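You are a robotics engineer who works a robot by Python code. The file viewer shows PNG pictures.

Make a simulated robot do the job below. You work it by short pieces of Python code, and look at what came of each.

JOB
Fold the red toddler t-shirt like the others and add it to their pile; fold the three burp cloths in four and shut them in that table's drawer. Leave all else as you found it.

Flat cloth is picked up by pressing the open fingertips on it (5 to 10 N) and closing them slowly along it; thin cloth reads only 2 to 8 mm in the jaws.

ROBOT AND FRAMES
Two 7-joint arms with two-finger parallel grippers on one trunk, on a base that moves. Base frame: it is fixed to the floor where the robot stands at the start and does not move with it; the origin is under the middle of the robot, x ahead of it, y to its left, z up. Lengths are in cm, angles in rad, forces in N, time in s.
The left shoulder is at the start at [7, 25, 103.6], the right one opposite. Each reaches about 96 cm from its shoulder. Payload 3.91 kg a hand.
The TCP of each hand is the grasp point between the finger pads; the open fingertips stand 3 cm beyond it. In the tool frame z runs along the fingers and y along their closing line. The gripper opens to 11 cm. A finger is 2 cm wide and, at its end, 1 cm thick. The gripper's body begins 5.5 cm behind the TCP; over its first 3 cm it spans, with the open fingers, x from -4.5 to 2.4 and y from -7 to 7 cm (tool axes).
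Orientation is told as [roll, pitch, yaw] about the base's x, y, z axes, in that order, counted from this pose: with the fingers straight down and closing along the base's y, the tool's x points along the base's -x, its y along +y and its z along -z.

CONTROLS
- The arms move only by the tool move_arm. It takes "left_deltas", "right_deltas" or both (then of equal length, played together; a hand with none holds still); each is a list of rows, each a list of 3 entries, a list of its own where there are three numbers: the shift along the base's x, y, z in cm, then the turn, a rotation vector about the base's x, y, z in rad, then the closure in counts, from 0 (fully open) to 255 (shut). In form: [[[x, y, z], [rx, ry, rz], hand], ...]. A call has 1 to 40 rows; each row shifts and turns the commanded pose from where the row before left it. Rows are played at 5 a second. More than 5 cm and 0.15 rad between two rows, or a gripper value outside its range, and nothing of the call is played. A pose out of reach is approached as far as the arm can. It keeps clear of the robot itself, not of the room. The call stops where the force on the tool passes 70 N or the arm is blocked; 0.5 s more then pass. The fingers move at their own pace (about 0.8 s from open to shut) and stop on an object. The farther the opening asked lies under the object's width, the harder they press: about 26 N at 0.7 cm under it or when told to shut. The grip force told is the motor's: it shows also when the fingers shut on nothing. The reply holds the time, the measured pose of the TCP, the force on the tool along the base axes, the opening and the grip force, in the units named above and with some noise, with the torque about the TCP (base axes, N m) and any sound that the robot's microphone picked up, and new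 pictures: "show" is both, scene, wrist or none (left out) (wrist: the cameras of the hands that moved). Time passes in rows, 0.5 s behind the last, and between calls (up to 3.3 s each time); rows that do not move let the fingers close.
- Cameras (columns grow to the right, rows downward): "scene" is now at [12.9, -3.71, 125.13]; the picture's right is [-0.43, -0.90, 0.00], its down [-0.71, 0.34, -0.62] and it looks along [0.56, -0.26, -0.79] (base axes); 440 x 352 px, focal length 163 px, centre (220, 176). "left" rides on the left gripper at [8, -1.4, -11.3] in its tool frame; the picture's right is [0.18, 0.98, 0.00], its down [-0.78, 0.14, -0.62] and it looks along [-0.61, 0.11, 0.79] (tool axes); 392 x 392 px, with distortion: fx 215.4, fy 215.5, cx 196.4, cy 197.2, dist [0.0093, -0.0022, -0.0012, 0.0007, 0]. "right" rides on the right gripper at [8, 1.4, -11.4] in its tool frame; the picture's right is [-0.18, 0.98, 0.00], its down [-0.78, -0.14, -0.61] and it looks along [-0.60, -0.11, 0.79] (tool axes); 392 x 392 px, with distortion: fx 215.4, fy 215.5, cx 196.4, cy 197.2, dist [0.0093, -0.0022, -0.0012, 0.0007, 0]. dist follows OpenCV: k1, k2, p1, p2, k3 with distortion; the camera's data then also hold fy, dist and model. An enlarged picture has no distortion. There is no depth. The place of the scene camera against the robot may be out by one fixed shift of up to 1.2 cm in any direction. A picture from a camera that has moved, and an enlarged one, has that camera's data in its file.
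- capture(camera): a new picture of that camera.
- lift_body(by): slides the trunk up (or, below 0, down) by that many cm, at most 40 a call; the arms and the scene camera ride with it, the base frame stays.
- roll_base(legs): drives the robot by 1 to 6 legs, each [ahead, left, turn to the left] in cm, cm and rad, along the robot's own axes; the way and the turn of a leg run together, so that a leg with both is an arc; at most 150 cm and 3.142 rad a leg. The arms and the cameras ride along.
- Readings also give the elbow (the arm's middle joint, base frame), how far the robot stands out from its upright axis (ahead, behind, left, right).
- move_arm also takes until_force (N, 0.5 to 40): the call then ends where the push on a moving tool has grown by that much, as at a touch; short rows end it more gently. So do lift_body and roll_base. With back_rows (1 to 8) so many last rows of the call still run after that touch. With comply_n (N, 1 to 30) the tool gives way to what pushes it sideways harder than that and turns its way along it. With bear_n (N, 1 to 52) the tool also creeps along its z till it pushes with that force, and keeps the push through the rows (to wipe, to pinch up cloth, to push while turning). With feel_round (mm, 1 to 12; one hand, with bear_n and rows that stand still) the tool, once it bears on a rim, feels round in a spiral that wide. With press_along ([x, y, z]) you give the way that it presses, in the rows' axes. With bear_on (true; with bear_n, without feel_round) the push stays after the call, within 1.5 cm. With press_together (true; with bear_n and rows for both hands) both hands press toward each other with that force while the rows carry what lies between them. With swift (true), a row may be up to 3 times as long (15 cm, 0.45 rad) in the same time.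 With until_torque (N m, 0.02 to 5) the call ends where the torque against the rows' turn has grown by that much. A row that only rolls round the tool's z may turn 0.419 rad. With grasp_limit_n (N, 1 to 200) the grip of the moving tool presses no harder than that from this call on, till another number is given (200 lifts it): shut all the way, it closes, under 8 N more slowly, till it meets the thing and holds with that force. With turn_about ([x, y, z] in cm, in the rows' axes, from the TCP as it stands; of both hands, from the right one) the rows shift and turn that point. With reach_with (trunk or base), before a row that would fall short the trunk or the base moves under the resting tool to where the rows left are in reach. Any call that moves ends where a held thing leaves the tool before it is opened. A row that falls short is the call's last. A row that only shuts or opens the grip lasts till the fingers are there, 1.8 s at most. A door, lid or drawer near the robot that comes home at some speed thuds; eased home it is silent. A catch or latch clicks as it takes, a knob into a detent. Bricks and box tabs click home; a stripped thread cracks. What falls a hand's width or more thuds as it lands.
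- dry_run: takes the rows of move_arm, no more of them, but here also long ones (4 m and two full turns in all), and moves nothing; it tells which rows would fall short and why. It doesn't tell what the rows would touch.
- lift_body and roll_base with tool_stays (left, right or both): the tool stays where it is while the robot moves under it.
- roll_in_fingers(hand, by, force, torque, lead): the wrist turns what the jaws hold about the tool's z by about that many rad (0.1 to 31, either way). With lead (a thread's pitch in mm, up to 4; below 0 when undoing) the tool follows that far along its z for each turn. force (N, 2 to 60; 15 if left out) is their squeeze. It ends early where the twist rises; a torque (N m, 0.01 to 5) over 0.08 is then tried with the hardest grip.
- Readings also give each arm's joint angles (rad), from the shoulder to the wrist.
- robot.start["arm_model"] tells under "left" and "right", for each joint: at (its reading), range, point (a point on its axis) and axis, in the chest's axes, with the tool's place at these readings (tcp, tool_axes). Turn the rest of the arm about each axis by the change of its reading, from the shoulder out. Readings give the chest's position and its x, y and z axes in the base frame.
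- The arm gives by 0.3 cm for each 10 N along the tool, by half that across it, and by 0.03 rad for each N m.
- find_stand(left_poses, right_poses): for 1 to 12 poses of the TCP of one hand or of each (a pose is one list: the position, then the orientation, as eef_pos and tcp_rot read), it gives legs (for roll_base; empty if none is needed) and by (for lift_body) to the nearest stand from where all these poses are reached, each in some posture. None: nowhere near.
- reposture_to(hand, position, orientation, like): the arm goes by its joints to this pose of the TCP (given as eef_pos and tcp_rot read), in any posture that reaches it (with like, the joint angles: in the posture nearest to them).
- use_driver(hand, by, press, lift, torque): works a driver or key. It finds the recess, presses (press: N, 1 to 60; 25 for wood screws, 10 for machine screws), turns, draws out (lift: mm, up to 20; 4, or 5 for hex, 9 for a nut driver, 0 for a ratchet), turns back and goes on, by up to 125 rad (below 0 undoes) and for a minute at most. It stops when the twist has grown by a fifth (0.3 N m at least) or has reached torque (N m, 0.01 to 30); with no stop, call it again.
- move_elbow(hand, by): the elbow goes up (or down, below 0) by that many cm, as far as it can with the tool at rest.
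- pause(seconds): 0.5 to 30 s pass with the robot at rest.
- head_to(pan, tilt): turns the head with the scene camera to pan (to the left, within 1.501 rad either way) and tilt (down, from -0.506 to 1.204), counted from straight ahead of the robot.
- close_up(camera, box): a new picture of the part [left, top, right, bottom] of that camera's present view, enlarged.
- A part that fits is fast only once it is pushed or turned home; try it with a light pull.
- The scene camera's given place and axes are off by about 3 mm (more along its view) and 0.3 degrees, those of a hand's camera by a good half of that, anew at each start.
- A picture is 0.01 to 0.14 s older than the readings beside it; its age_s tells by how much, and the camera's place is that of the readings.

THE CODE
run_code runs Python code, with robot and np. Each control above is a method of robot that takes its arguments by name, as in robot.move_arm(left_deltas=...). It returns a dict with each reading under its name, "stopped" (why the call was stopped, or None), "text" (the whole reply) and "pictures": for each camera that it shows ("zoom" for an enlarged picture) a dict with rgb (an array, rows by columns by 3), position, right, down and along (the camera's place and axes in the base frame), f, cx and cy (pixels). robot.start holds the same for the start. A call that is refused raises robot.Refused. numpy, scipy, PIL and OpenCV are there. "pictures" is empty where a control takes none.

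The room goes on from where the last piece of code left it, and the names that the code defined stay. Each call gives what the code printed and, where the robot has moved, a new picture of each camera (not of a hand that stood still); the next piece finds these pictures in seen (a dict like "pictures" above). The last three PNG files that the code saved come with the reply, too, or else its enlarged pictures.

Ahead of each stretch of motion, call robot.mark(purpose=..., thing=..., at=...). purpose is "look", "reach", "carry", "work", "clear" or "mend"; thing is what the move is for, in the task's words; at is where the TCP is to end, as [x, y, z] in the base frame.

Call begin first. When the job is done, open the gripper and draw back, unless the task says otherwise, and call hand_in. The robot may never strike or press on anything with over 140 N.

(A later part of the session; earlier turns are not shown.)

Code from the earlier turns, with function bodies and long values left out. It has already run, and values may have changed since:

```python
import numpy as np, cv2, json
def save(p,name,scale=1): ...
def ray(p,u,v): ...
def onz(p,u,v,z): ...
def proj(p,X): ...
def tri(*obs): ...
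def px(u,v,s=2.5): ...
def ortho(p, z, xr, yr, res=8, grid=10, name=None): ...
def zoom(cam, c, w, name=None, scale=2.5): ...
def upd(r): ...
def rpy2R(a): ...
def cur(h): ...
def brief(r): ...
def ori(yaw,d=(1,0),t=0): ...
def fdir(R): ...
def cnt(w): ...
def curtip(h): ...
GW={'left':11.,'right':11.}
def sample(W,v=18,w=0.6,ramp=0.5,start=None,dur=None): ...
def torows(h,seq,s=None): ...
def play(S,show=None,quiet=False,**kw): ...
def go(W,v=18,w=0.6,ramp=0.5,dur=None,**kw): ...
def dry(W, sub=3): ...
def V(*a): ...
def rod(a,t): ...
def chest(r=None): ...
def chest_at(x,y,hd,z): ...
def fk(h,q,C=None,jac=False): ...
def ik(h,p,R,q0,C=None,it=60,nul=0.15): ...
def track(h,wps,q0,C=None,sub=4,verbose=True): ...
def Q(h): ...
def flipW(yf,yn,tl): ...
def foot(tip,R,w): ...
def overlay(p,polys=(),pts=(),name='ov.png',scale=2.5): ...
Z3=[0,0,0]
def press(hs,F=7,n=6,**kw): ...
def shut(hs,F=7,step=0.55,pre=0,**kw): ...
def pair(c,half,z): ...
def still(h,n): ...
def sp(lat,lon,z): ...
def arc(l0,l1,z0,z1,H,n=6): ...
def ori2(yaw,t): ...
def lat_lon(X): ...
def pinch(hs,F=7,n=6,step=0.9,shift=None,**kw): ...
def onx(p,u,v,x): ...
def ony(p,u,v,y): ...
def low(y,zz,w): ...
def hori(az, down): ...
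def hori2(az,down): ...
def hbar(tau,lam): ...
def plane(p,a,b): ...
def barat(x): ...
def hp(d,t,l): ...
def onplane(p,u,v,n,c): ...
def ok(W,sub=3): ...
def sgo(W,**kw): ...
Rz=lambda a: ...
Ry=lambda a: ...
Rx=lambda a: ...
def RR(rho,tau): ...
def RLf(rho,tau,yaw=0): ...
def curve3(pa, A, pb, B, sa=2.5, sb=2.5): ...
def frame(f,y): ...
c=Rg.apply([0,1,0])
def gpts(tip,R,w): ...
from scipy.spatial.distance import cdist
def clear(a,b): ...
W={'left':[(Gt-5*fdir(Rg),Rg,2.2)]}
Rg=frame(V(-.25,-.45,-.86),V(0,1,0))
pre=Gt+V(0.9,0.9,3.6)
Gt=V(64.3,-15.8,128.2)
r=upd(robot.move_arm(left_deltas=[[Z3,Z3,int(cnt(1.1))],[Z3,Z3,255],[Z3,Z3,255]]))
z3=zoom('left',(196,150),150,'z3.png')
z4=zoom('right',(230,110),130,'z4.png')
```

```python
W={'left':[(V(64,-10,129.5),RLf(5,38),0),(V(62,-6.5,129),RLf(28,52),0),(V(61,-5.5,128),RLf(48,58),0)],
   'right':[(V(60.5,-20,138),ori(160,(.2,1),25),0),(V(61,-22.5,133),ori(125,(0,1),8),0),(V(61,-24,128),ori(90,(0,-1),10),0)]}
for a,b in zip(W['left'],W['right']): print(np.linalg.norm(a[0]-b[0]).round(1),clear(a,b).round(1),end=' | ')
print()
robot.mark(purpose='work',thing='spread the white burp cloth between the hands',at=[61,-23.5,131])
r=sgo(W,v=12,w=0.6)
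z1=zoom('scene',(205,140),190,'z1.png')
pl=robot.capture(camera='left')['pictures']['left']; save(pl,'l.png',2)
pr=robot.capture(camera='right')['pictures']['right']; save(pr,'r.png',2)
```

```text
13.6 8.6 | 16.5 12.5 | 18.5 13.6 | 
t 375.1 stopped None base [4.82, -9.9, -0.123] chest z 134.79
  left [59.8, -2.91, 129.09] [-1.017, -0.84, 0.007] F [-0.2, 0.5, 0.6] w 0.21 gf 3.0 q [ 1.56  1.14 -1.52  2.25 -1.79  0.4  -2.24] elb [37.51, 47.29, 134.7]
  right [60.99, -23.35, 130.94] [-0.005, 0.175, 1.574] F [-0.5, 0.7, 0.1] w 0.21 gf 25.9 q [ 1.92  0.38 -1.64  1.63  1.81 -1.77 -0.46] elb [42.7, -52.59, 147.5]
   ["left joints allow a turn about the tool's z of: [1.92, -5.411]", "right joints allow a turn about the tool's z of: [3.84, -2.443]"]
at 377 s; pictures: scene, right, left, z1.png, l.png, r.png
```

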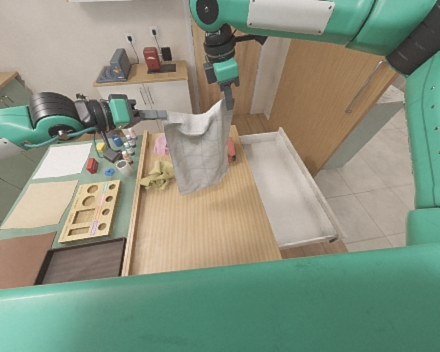

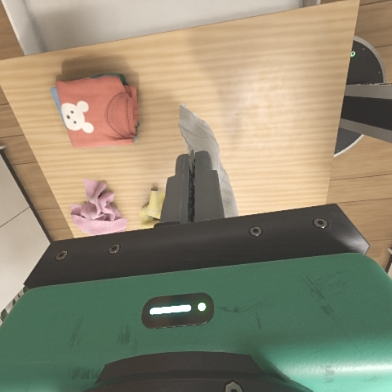

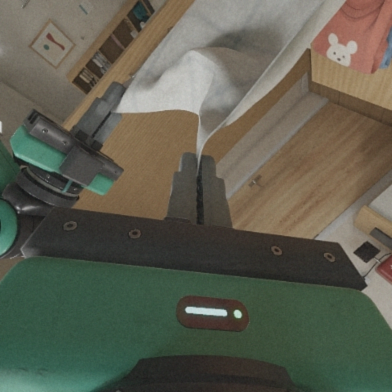

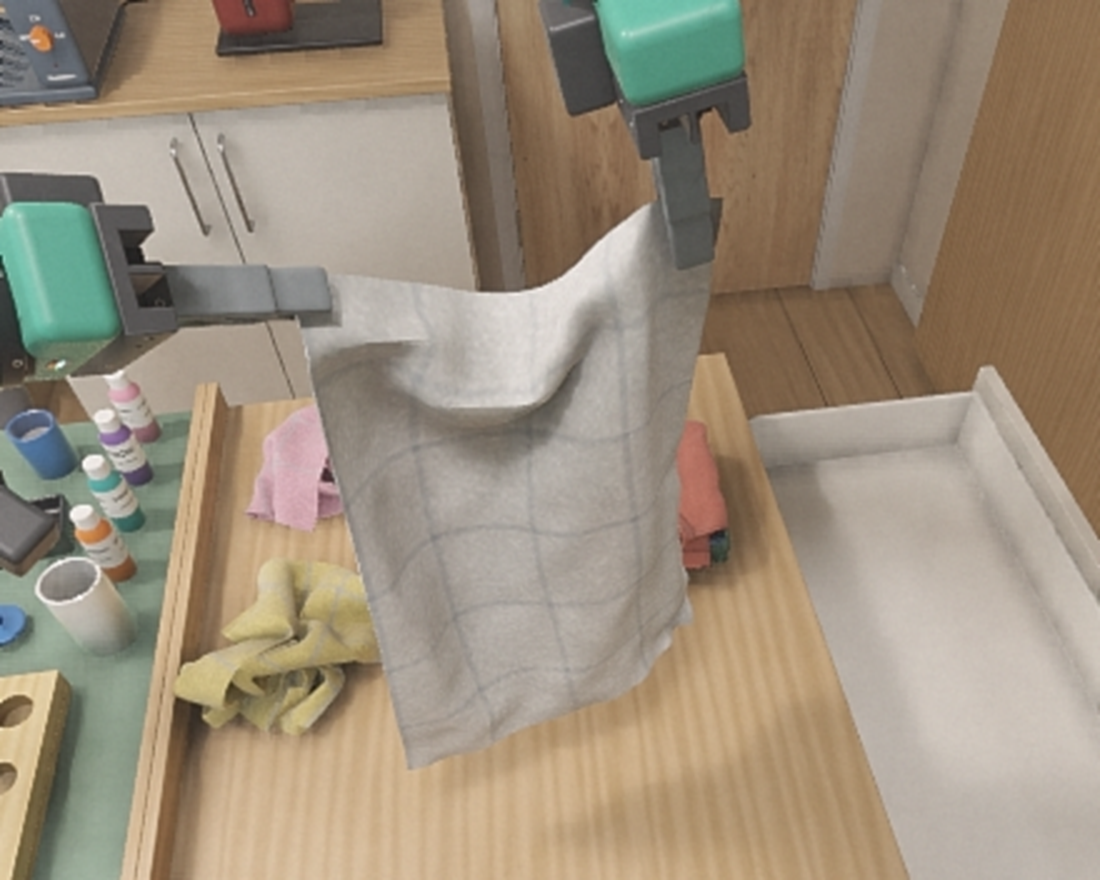

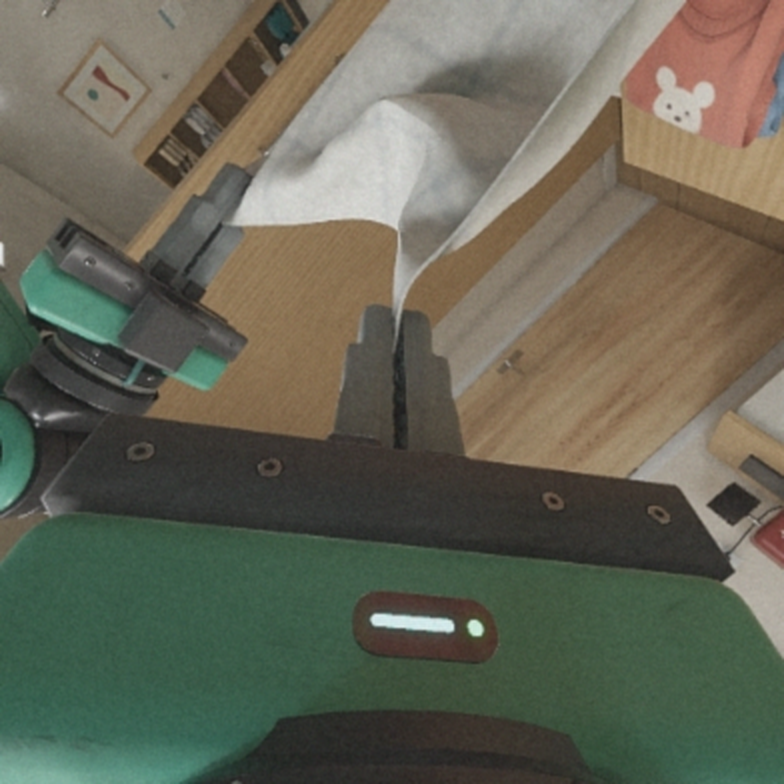

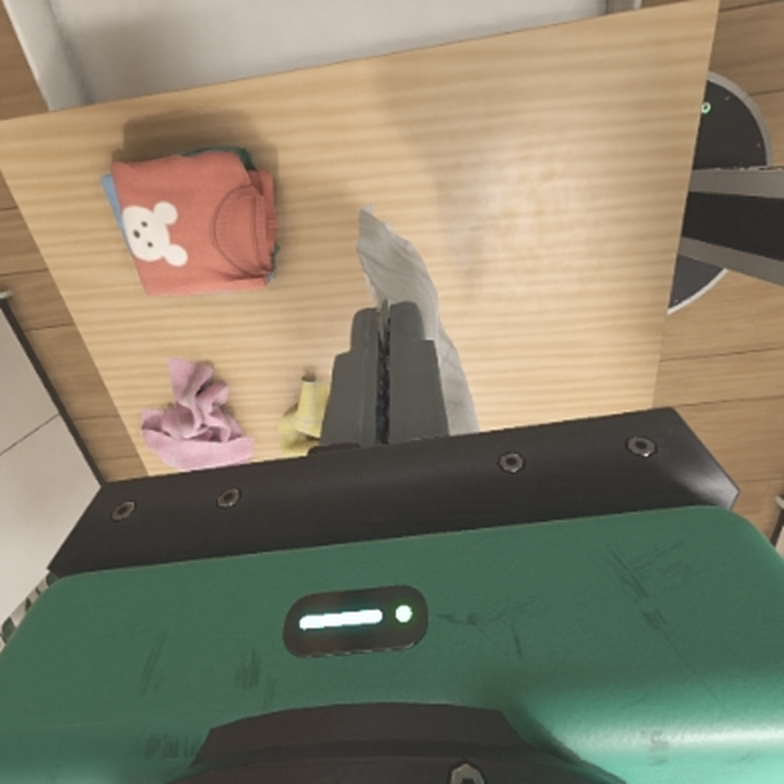

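```python
A_,e=tri((z1,*px(693,622)),(pr,*px(368,205,2)));print('A',A_,e)
for x in (54,56,58,60): print('B',onx(z1,*px(410,770),x))
topc=curve3(z1,[(335,275),(420,287),(520,292),(570,270),(610,235),(650,203)],pl,[(400,310),(399,250),(396,228),(360,220),(290,226),(235,224)],sb=2)
P=np.array(topc); print(np.linalg.norm(np.diff(P,axis=0),axis=1).sum())
print('D',onx(z1,*px(722,198),61),'Cc',onx(z1,*px(300,320),60.3))
```

```text
A [ 64.43 -26.57  92.2 ] [0.58, 0.58]
B [54.   -2.84 94.18]
B [56.   -2.33 90.73]
B [58.   -1.82 87.28]
B [60.   -1.31 83.82]
(335, 275) -> [400. 310.] [ 62.5  -6.8 127.8] [0.75, 0.75]
(420, 287) -> [400. 285.] [ 64.3 -10.4 126.2] [0.02, 0.02]
(520, 292) -> [309. 224.] [ 61.4 -15.4 127.1] [0.0, 0.0]
(570, 270) -> [317. 224.] [ 63.4 -18.4 126.7] [0.0, 0.0]
(610, 235) -> [398. 246.] [ 72.4 -22.3 122.9] [0.0, 0.0]
(650, 203) -> [399. 254.] [ 75.8 -25.6 122.7] [0.02, 0.02]
29.137411644939455
D [ 61.   -25.74 131.09] Cc [ 60.3  -4.6 127.9]
at 377 s; pictures: none, as the robot has not moved
```

```python
yl,yr=-14.7,-36.2
Rr=ori(90,(0,-1),12)
def pair(x,z,Rl,Rr_,dz=-1.6): return (V(x,yl,z),Rl,0),(V(x,yr,z+dz),Rr_,0)
L=[pair(70,120,RLf(52,60),Rr),pair(64,113.5,RLf(52,60),Rr),pair(54,106.5,RLf(45,60),Rr),pair(44.5,101,RLf(35,60),Rr)]
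W={'left':[a for a,b in L],'right':[b for a,b in L]}
Rr2=ori(90,(-1,-.3),28)
L2=[pair(50,97.5,RLf(30,55),ori(90,(-1,-1),14)),pair(57,92,RLf(15,48),ori(90,(-1,-.5),22)),pair(64,83,RLf(0,42),Rr2)]
track('left',[curtip('left')]+W['left']+[a for a,b in L2],Q('left'))
track('right',[curtip('right')]+W['right']+[b for a,b in L2],Q('right'))
print(ok({'left':W['left']+[a for a,b in L2],'right':W['right']+[b for a,b in L2]}))
robot.mark(purpose='work',thing='fold the white burp cloth in half',at=[44.5,-35.6,102.3])
r=sgo(W,v=13,w=0.6)
z1=zoom('scene',(235,185),150,'z1.png')
pl=robot.capture(camera='left')['pictures']['left']; save(pl,'l.png',2)
pr=robot.capture(camera='right')['pictures']['right']; save(pr,'r.png',2)
```

```text
left [ 60.99  -5.45 128.04] q [ 1.56  1.13 -1.52  2.24 -1.79  0.4  -2.24] err 0.0 0.00 elbow [ 38.  47. 135.]
left [ 70.  -14.7 120. ] q [ 1.43  0.81 -1.61  1.9  -2.06  0.23 -2.18] err 0.0 0.00 elbow [ 47.  38. 131.]
left [ 64.  -14.7 113.5] q [ 1.    0.82 -1.28  2.03 -2.32  0.38 -2.19] err 0.0 0.00 elbow [ 43.  39. 120.]
left [ 54.  -14.7 106.5] q [ 0.51  0.76 -1.    2.2  -2.44  0.55 -2.27] err 0.0 0.00 elbow [ 34.  39. 109.]
left [ 44.5 -14.7 101. ] q [ 0.15  0.69 -0.86  2.3  -2.5   0.65 -2.34] err 0.0 0.00 elbow [ 24.  38. 103.]
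left [ 50.  -14.7  97.5] q [ 0.3   0.68 -0.92  2.14 -2.42  0.68 -2.27] err 0.0 0.00 elbow [ 28.  37. 104.]
left [ 57.  -14.7  92. ] q [ 0.66  0.67 -1.2   1.86 -2.11  0.66 -2.16] err 0.0 0.00 elbow [ 38.  35. 109.]
left [ 64.  -14.7  83. ] q [ 0.85  0.51 -1.4   1.37 -1.58  0.7  -2.46] err 0.0 0.00 elbow [ 44.  29. 111.]
right [ 61.01 -23.87 127.99] q [ 2.06  0.36 -1.84  1.62  1.94 -1.62 -0.51] err 0.0 0.00 elbow [ 41. -51. 152.]
right [ 70.  -36.2 118.4] q [ 1.85  0.47 -1.88  1.41  1.7  -1.58 -0.8 ] err 0.0 0.00 elbow [ 42. -56. 144.]
right [ 64.  -36.2 111.9] q [ 1.75  0.58 -1.86  1.66  1.58 -1.54 -0.63] err 0.0 0.00 elbow [ 40. -59. 140.]
right [ 54.  -36.2 104.9] q [ 1.61  0.71 -1.86  1.97  1.41 -1.51 -0.41] err 0.0 0.00 elbow [ 37. -63. 136.]
right [ 44.5 -36.2  99.4] q [ 1.44  0.81 -1.86  2.21  1.22 -1.52 -0.23] err 0.0 0.00 elbow [ 34. -66. 131.]
right [ 50.  -36.2  95.9] q [ 1.38  0.71 -1.81  1.9   1.39 -1.51 -0.46] err 0.0 0.00 elbow [ 37. -63. 128.]
right [ 57.  -36.2  90.4] q [ 1.31  0.52 -1.81  1.45  1.52 -1.54 -0.73] err 0.0 0.00 elbow [ 41. -57. 125.]
right [ 64.  -36.2  81.4] q [ 1.14  0.22 -1.74  0.74  1.55 -1.57 -1.13] err 0.0 0.00 elbow [ 44. -46. 118.]
True
t 382.6 stopped None base [4.82, -9.91, -0.123] chest z 134.76
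  left [43.64, -12.12, 102.15] [-1.046, -0.611, -0.002] F [-0.2, 0.2, 0.7] w 0.21 gf 3.1 q [ 0.31  0.78 -1.05  2.3  -2.64  0.56 -2.1 ] elb [28.0, 39.89, 106.99]
  right [44.63, -35.54, 102.38] [0.004, 0.208, 1.569] F [-0.6, 0.4, 0.1] w 0.21 gf 26.1 q [ 1.54  0.78 -1.96  2.21  1.25 -1.46 -0.2 ] elb [35.19, -65.52, 133.02]
   ["left joints allow a turn about the tool's z of: [1.222, -3.84]", "right joints allow a turn about the tool's z of: [3.316, -2.793]"]
at 383 s; pictures: scene, right, left, z1.png, l.png, r.png
```

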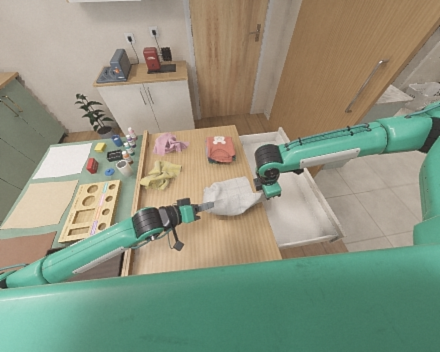

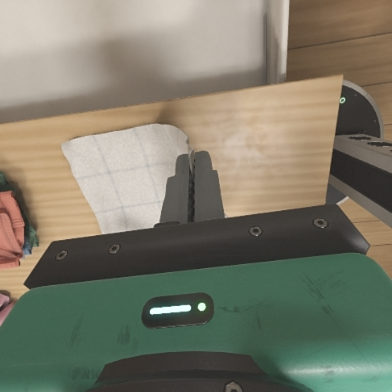

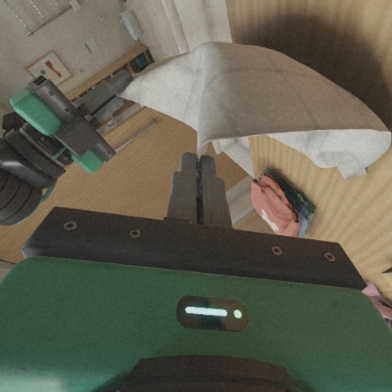

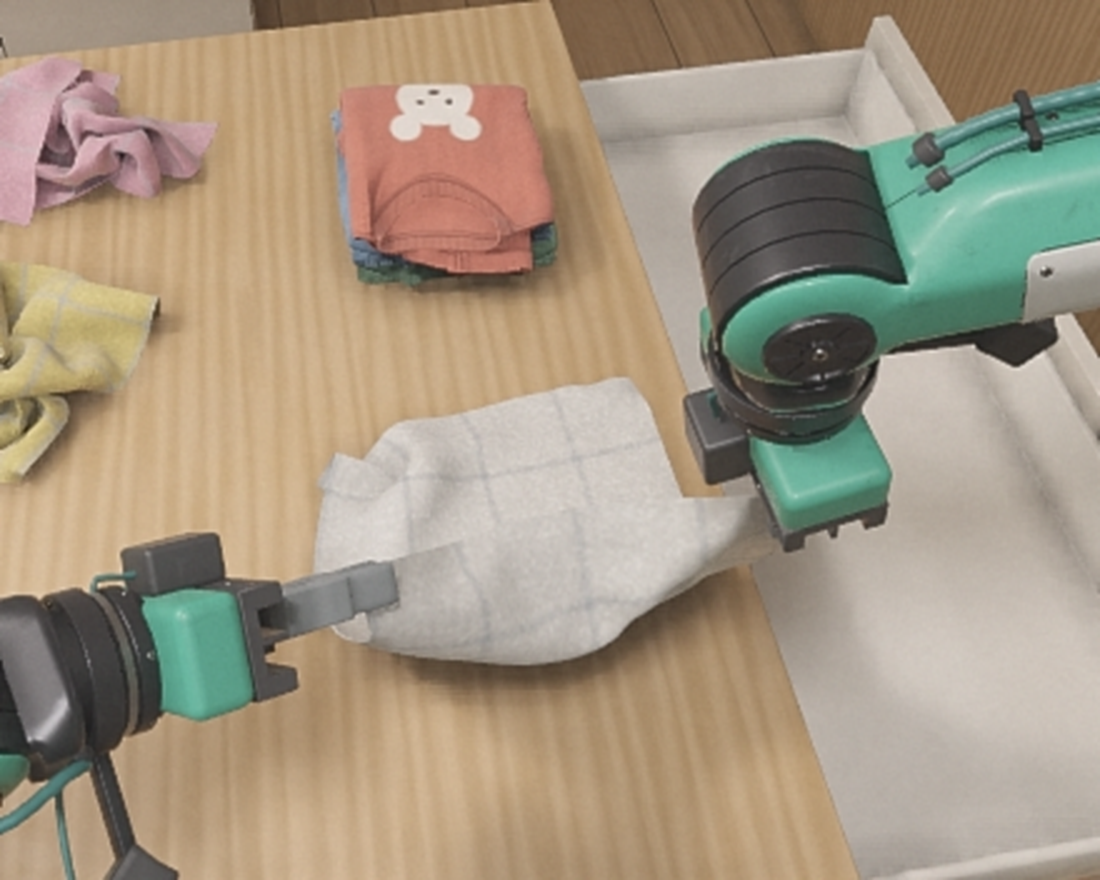

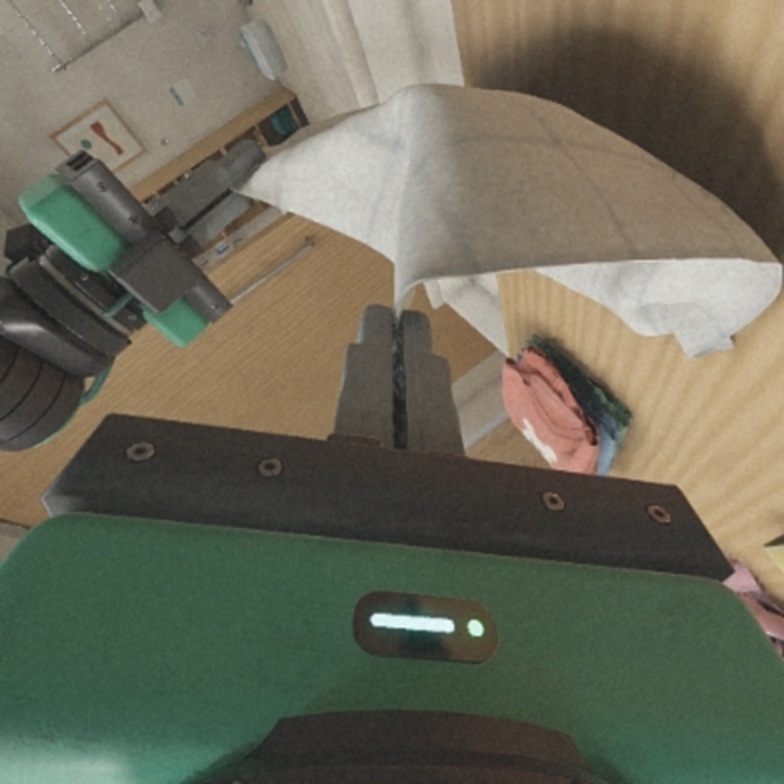

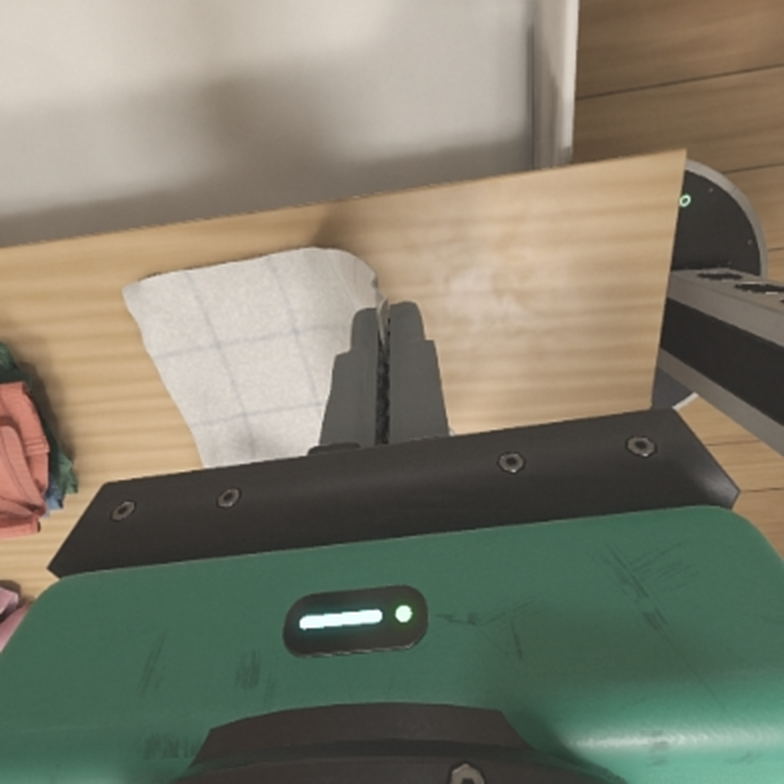

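```python
z2=zoom('scene',(212,188),45,'z2.png')
z3=zoom('left',(345,150),80,'z3.png')
ortho(z1,80.2,(35,80),(-48,0),res=18,grid=5,name='o.png');
```

```text
at 383 s; pictures: z2.png, z3.png, o.png
```

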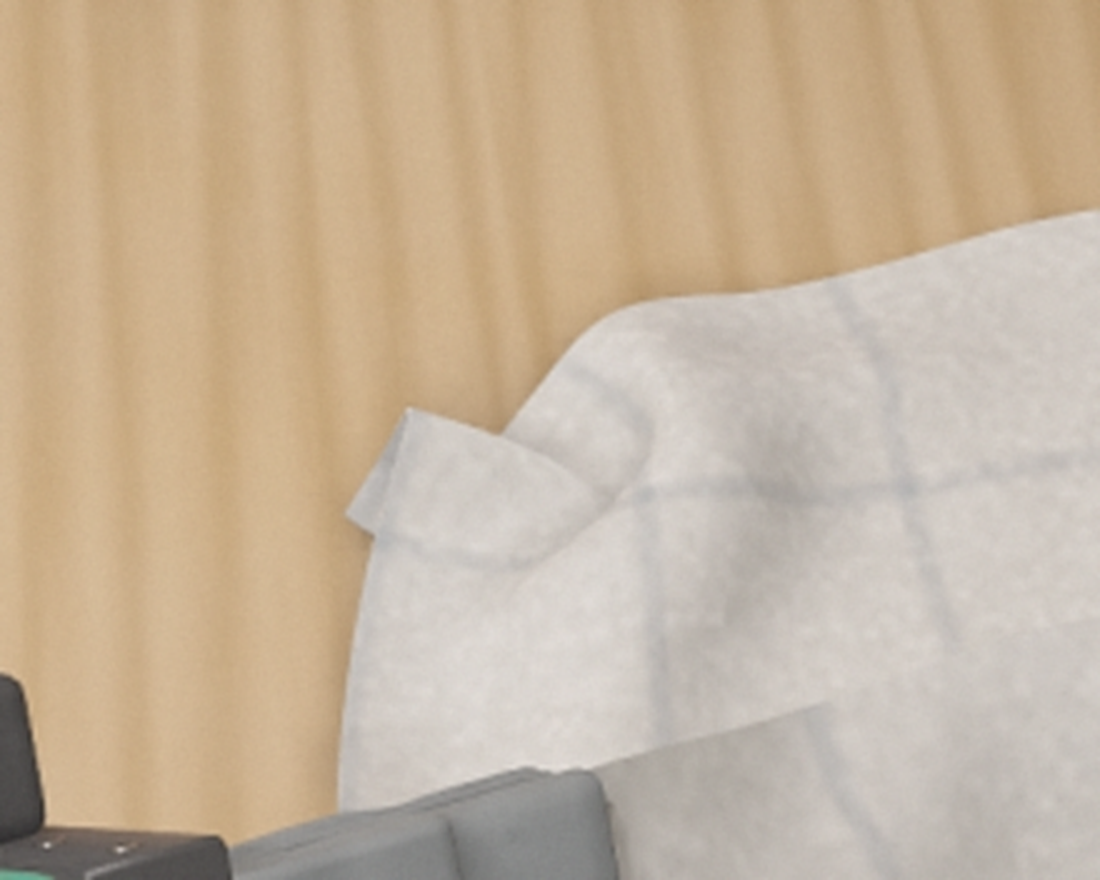

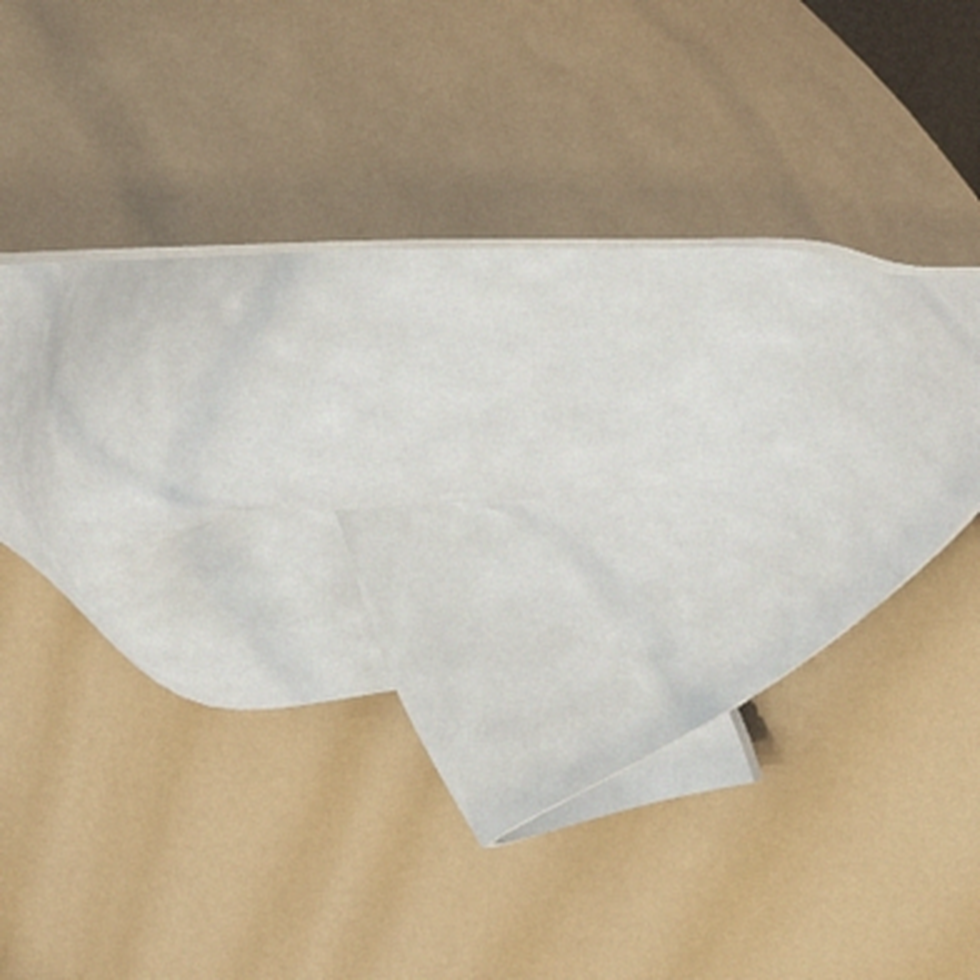

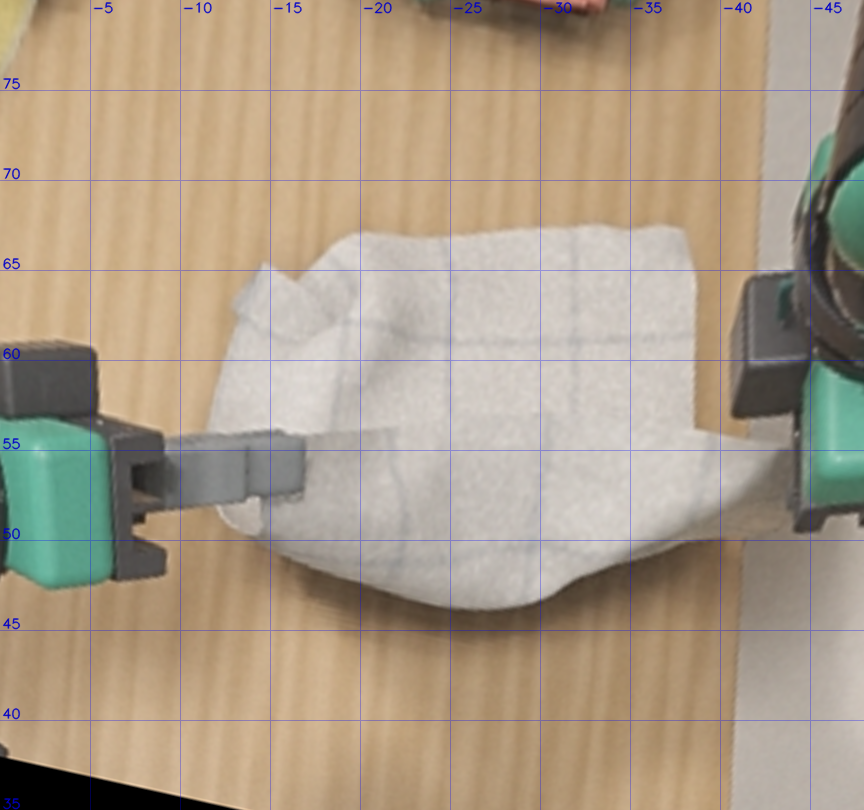

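```python
yl,yr=-12.8,-36.2
Rr=ori(90,(1,-1),17)
L=[pair(53,108,RLf(50,68),ori(90,(0,-1),12)),pair(63,118,RLf(72,78),ori(90,(.5,-1),14)),pair(69,123.5,RLf(88,84),Rr)]
W={'left':[a for a,b in L],'right':[b for a,b in L]}
L2=[pair(62,117.5,RLf(88,84),Rr),pair(54,110,RLf(88,84),Rr),pair(45,101,RLf(80,80),Rr),pair(50,97.5,RLf(50,65),ori(90,(-1,-1),14)),pair(57,92,RLf(20,50),ori(90,(-1,-.5),22)),pair(64,83,RLf(0,42),Rr2)]
track('left',[curtip('left')]+W['left']+[a for a,b in L2],Q('left'))
print(ok({'left':W['left']+[a for a,b in L2],'right':W['right']+[b for a,b in L2]},sub=4))
```

```text
left [ 44.5  -14.72 100.92] q [ 0.15  0.69 -0.85  2.29 -2.49  0.65 -2.35] err 0.0 0.00 elbow [ 24.  38. 103.]
left [ 53.  -12.8 108. ] q [ 0.65  0.91 -1.18  2.19 -2.28  0.25 -2.41] err 0.0 0.00 elbow [ 35.  43. 114.]
left [ 63.  -12.8 118. ] q [ 1.47  0.89 -1.87  1.95 -2.31 -0.3  -2.33] err 0.0 0.00 elbow [ 45.  41. 132.]
left [ 69.  -12.8 123.5] q [ 1.7   0.78 -2.05  1.72 -2.41 -0.57 -2.32] err 0.0 0.00 elbow [ 48.  38. 138.]
left [ 62.  -12.8 117.5] q [ 1.47  0.87 -1.92  1.9  -2.43 -0.45 -2.51] err 0.0 0.00 elbow [ 45.  40. 131.]
left [ 54.  -12.8 110. ] q [ 1.1   0.93 -1.71  2.01 -2.52 -0.35 -2.68] err 0.0 0.00 elbow [ 41.  42. 123.]
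left [ 45.  -12.8 101. ] q [ 0.56  0.92 -1.42  2.08 -2.62 -0.24 -2.79] err 0.0 0.00 elbow [ 32.  43. 113.]
left [ 50.  -12.8  97.5] q [ 0.37  0.83 -1.12  2.08 -2.44  0.18 -2.51] err 0.0 0.00 elbow [ 29.  41. 109.]
left [ 57.  -12.8  92. ] q [ 0.69  0.75 -1.28  1.88 -2.14  0.52 -2.18] err 0.0 0.00 elbow [ 38.  38. 111.]
left [ 64.  -12.8  83. ] q [ 0.88  0.55 -1.44  1.39 -1.52  0.68 -2.5 ] err 0.0 0.00 elbow [ 44.  30. 113.]
True
at 383 s; pictures: scene
```

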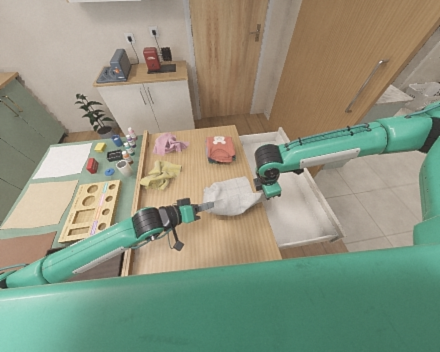

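```python
robot.mark(purpose='mend',thing='white burp cloth: free its tucked corner',at=[68.4,-35.6,124.8])
r=go(W,v=16,w=0.6)
z1=zoom('scene',(228,140),130,'z1.png')
pl=robot.capture(camera='left')['pictures']['left']; save(pl,'l.png',2)
pr=robot.capture(camera='right')['pictures']['right']; save(pr,'r.png',2)
```

```text
t 385.7 stopped None base [4.82, -9.9, -0.123] chest z 134.81
  left [68.66, -9.84, 123.56] [-1.361, -1.536, -0.105] F [-0.4, 0.3, 0.6] w 0.23 gf 3.2 q [ 1.65  0.81 -1.96  1.74 -2.52 -0.53 -2.24] elb [46.91, 38.28, 136.3]
  right [68.38, -35.51, 124.62] [-0.209, 0.211, 1.55] F [0.4, 0.2, -0.2] w 0.21 gf 26.2 q [ 1.84  0.58 -1.74  1.63  1.5  -1.58 -0.66] elb [39.6, -59.5, 143.69]
   ["left joints allow a turn about the tool's z of: [0.873, -5.585]", "right joints allow a turn about the tool's z of: [3.665, -2.269]"]
at 387 s; pictures: scene, right, left, z1.png, l.png, r.png
```

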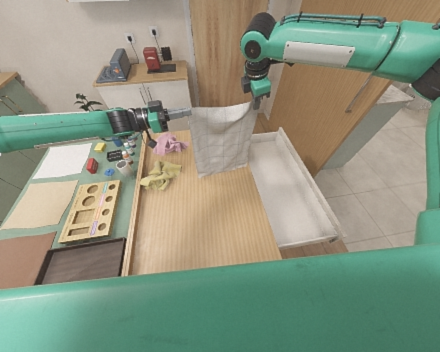

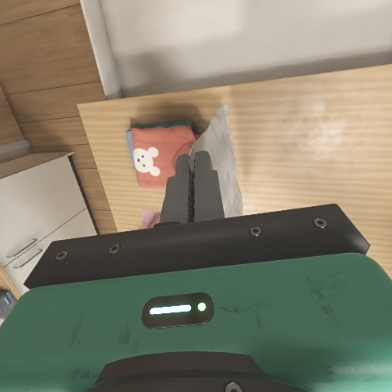

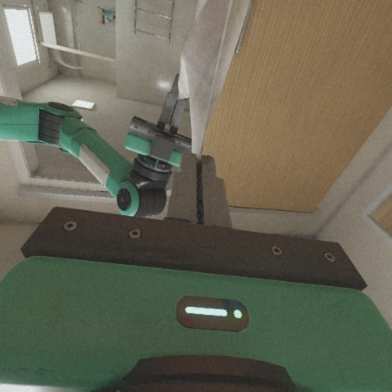

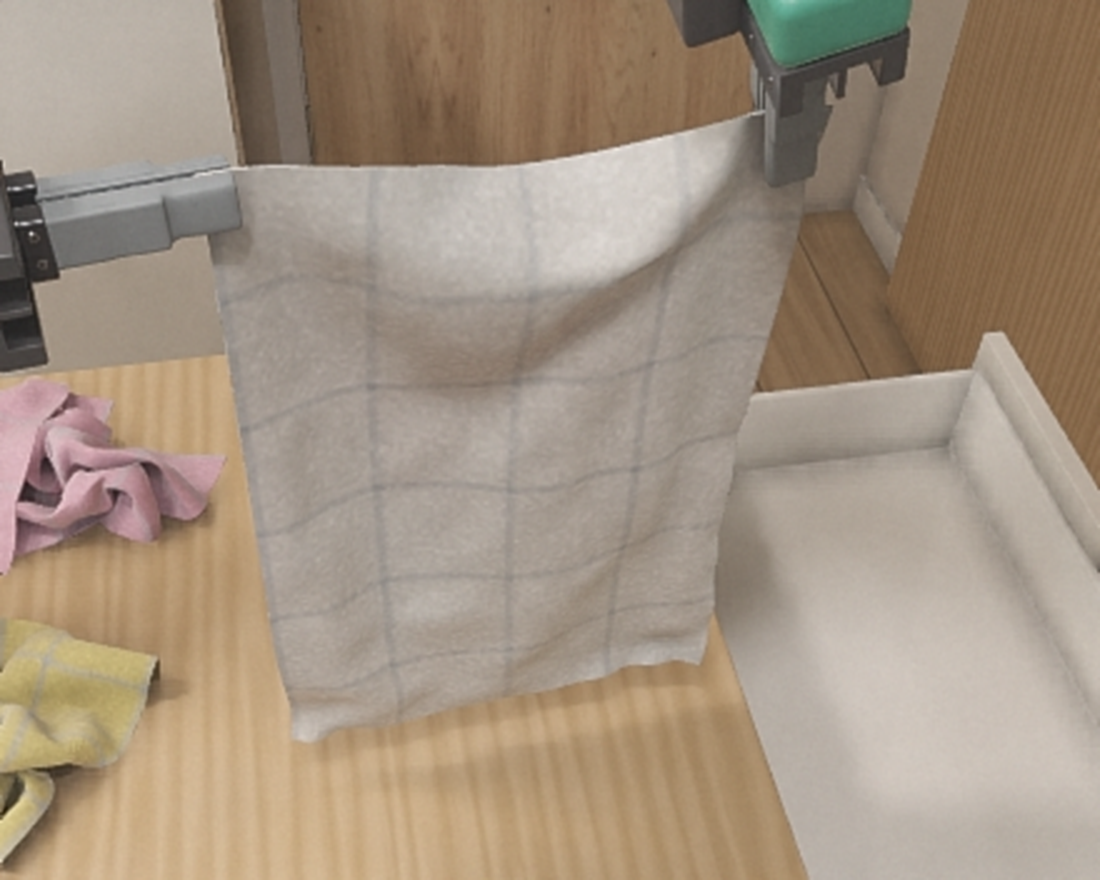

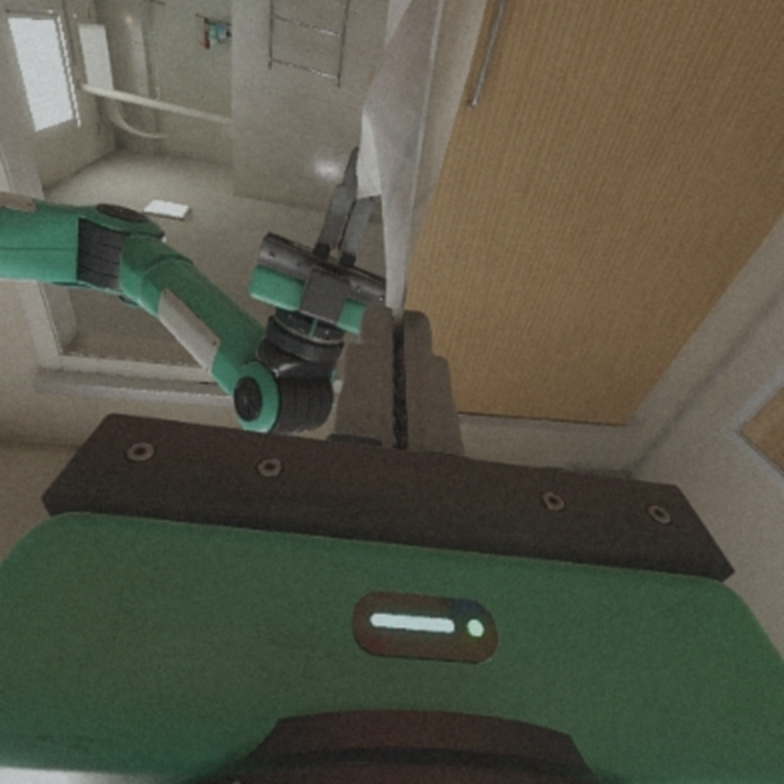

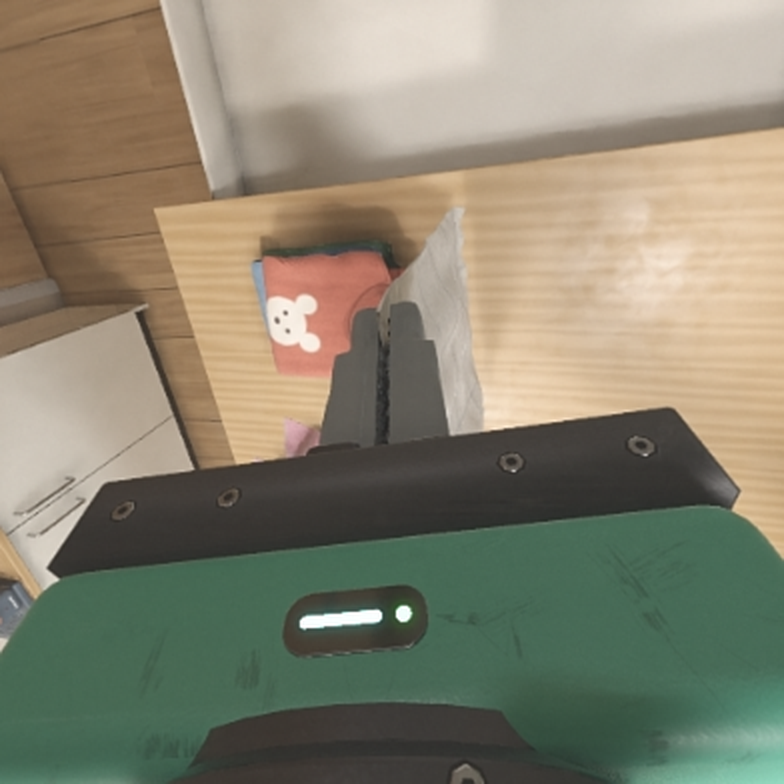

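```python
z2=zoom('scene',(222,168),62,'z2.png')
z4=zoom('right',(228,150),120,'z4.png')
A_,e=tri((z1,*px(700,664)),(pr,*px(463,208,2)));print('A',A_,e)
for z in (84,85,86): print('B',onz(z1,*px(293,737),z),onz(z1,*px(400,722),z))
```

```text
A [ 69.66 -37.79  86.52] [0.09, 0.09]
B [ 71.39 -11.41  84.  ] [ 71.08 -18.35  84.  ]
B [ 70.66 -11.42  85.  ] [ 70.35 -18.26  85.  ]
B [ 69.92 -11.43  86.  ] [ 69.61 -18.17  86.  ]
at 389 s; pictures: z2.png, z4.png
```

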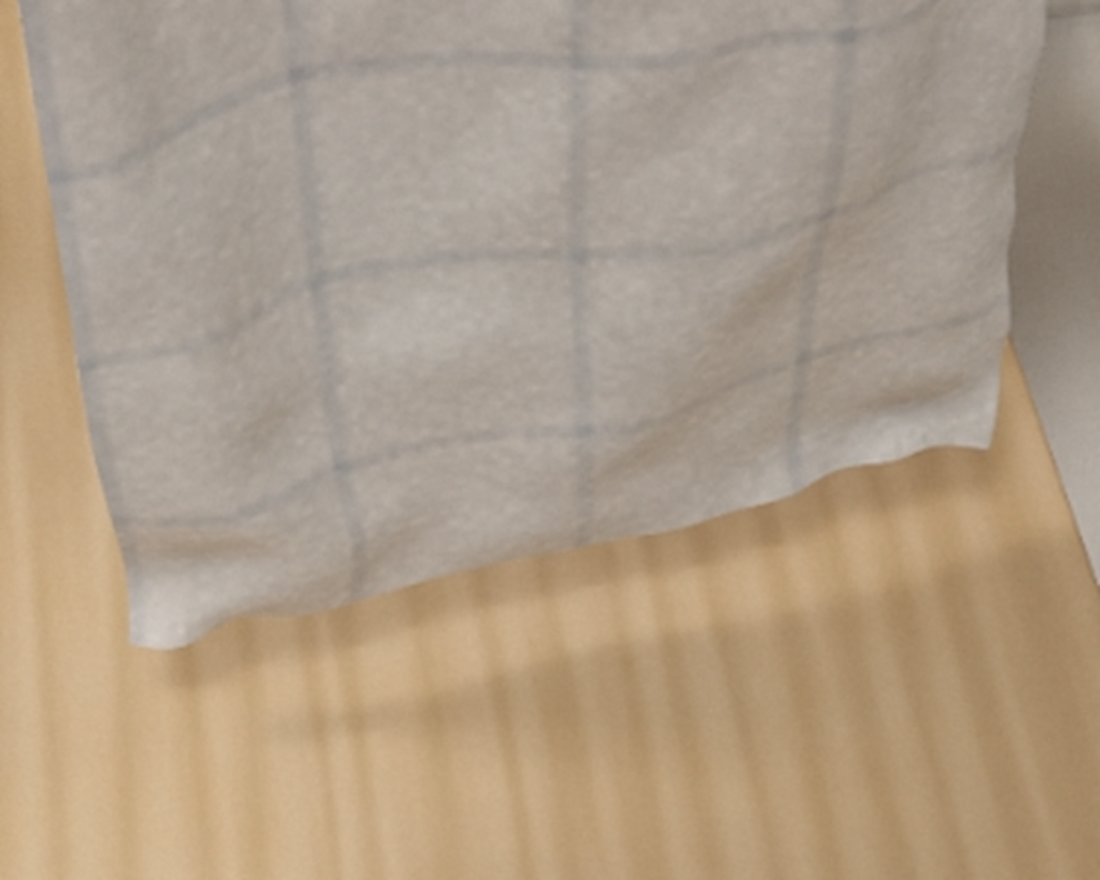

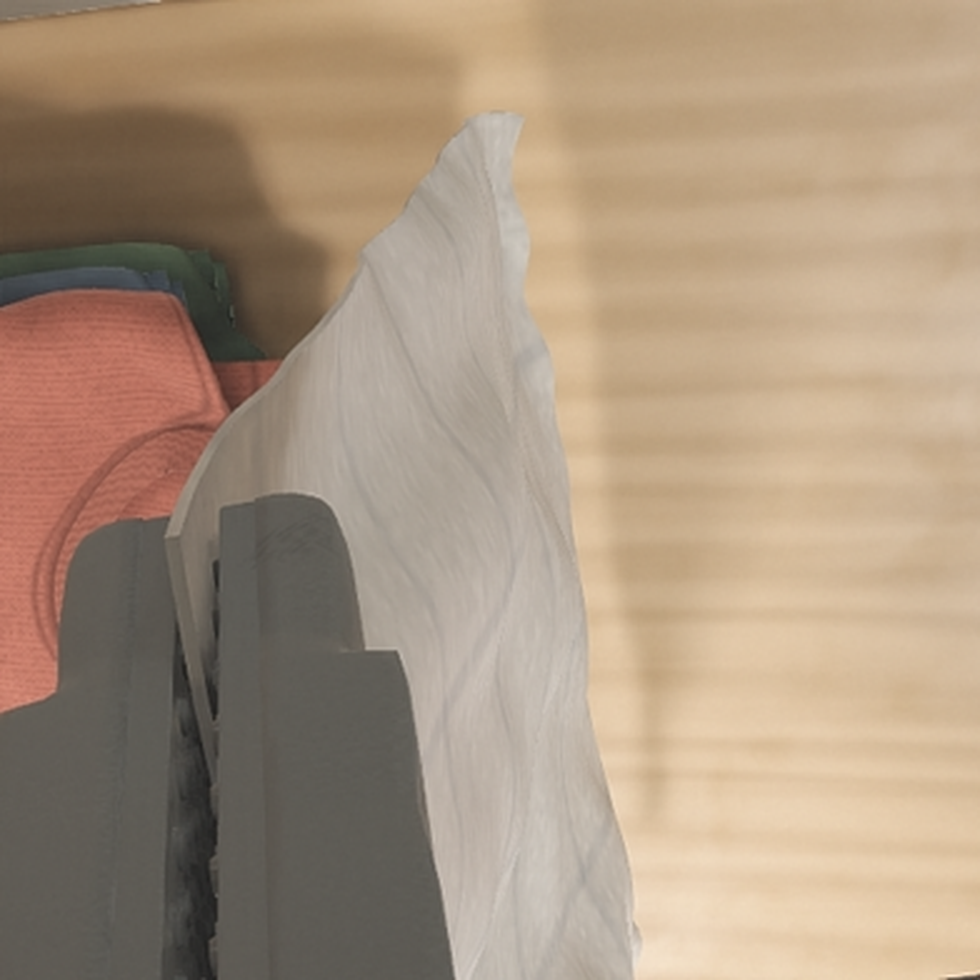

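```python
def RL2(rho,dl,hd=0): return Rz(hd)*Rx(dl)*Ry(-rho)*Rx(-90)
def lowest(tip,R,w=0): return gpts(tip,R,w)[:,2].min()
L=[pair(58,123.5,RL2(88,3,3),ori(90,(0,-1),12)),pair(48,121.5,RL2(88,5,5),ori(90,(0,-1),12)),pair(54,116.5,RL2(85,5,3),ori(90,(-.5,-1),14)),pair(63,109,RL2(80,5),ori(90,(-.7,-1),15)),pair(71,101,RL2(80,8),ori(90,(-.5,-1),14))]
for rho,dl,hd in [(135,35,0),(125,35,0),(135,30,-10),(120,40,0)]:
    L2=[pair(65,97.5,RL2(95,14),ori(90,(.6,-1),14)),pair(57,92,RL2(115,24,hd/2),ori(90,(1,-.5),24)),pair(50,83.2,RL2(rho,dl,hd),ori(90,(1,-.3),35))]
    print(rho,dl,hd,lowest(*L2[-1][0]),ok({'left':[a for a,b in L+L2],'right':[b for a,b in L+L2]},sub=5))
track('left',[curtip('left')]+[a for a,b in L+L2],Q('left'))
```

```text
DRY: left hand would fall short: row 38, 39, 40 (row 38: joint 5, 7 at its end (1 is at the shoulder); short by 1.7 cm and 0.07 rad; another posture of the arm reaches the last pose; with reach_with the robot looks for a place from which the rows are in reach)
135 35 0 82.04154406932086 False
DRY: left hand would fall short: row 39, 40 (row 39: joint 5, 7 at its end (1 is at the shoulder); short by 0.8 cm and 0.017 rad; another posture of the arm reaches the last pose; with reach_with the robot looks for a place from which the rows are in reach)
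125 35 0 81.57905573491804 False
DRY: left hand would fall short: row 38, 39, 40 (row 38: joint 5, 7 at its end (1 is at the shoulder); short by 2.0 cm and 0.07 rad; another posture of the arm reaches the last pose; with reach_with the robot looks for a place from which the rows are in reach)
135 30 -10 80.87678590025888 False
120 40 0 82.15356383027158 True
left [ 68.97 -12.82 123.54] q [ 1.71  0.78 -2.05  1.73 -2.41 -0.57 -2.32] err 0.0 0.00 elbow [ 48.  38. 138.]
left [ 58.  -12.8 123.5] q [ 1.7   0.91 -2.01  2.06 -2.42 -0.38 -2.41] err 0.0 0.00 elbow [ 44.  42. 137.]
left [ 48.  -12.8 121.5] q [ 1.31  1.04 -1.66  2.35 -2.44 -0.05 -2.57] err 0.0 0.00 elbow [ 40.  45. 129.]
left [ 54.  -12.8 116.5] q [ 1.47  0.94 -1.93  2.11 -2.45 -0.3  -2.51] err 0.0 0.00 elbow [ 44.  43. 131.]
left [ 63.  -12.8 109. ] q [ 1.51  0.74 -2.13  1.7  -2.48 -0.64 -2.35] err 0.0 0.00 elbow [ 49.  36. 132.]
left [ 71.  -12.8 101. ] q [ 1.42  0.54 -2.21  1.29 -2.5  -0.84 -2.27] err 0.0 0.00 elbow [ 52.  29. 128.]
left [ 65.  -12.8  97.5] q [ 1.38  0.62 -2.18  1.48 -2.57 -0.63 -2.59] err 0.0 0.00 elbow [ 50.  32. 127.]
left [ 57.  -12.8  92. ] q [ 1.27  0.69 -2.1   1.68 -2.76 -0.32 -2.92] err 0.0 0.00 elbow [ 48.  35. 124.]
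left [ 50.  -12.8  83.2] q [ 1.21  0.61 -2.18  1.76 -2.83  0.01 -2.97] err 0.0 0.00 elbow [ 49.  32. 122.]
at 389 s; pictures: scene
```

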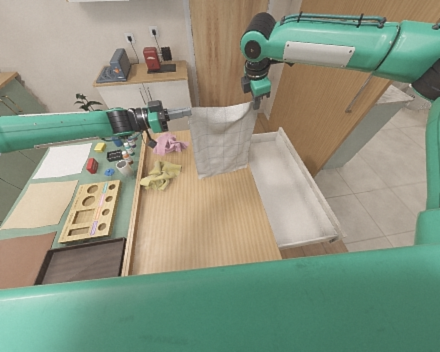

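```python
robot.mark(purpose='work',thing='fold the white burp cloth in half',at=[71.5,-35.6,102.3])
L=[pair(58,123.5,RL2(88,3,3),ori(90,(0,-1),12)),pair(48.5,121,RL2(88,5,5),ori(90,(0,-1),12)),pair(54,116,RL2(85,5,3),ori(90,(-.5,-1),14)),pair(63,109,RL2(80,5),ori(90,(-.7,-1),15)),pair(71,101,RL2(80,8),ori(90,(-.5,-1),14))]
W={'left':[a for a,b in L],'right':[b for a,b in L]}
r=sgo(W,v=14,w=0.6)
z1=zoom('scene',(235,185),150,'z1.png')
ortho(z1,80.2,(35,80),(-48,0),res=18,grid=5,name='o.png')
pr=robot.capture(camera='right')['pictures']['right']; save(pr,'r.png',2)
```

```text
t 394.0 stopped None base [4.82, -9.91, -0.123] chest z 134.81
  left [71.06, -9.81, 101.42] [-0.911, -1.347, -0.651] F [-0.3, 0.2, 0.6] w 0.23 gf 3.1 q [ 1.38  0.57 -2.11  1.3  -2.6  -0.81 -2.22] elb [50.69, 30.42, 127.2]
  right [71.32, -35.59, 102.4] [0.11, 0.218, 1.581] F [-0.5, 0.4, -0.2] w 0.21 gf 26.5 q [ 1.52  0.38 -1.87  1.22  1.54 -1.48 -0.84] elb [44.8, -52.88, 132.41]
   ["left joints allow a turn about the tool's z of: [0.873, -5.411]", "right joints allow a turn about the tool's z of: [3.84, -2.094]"]
at 394 s; pictures: scene, right, left, z1.png, o.png, r.png
```

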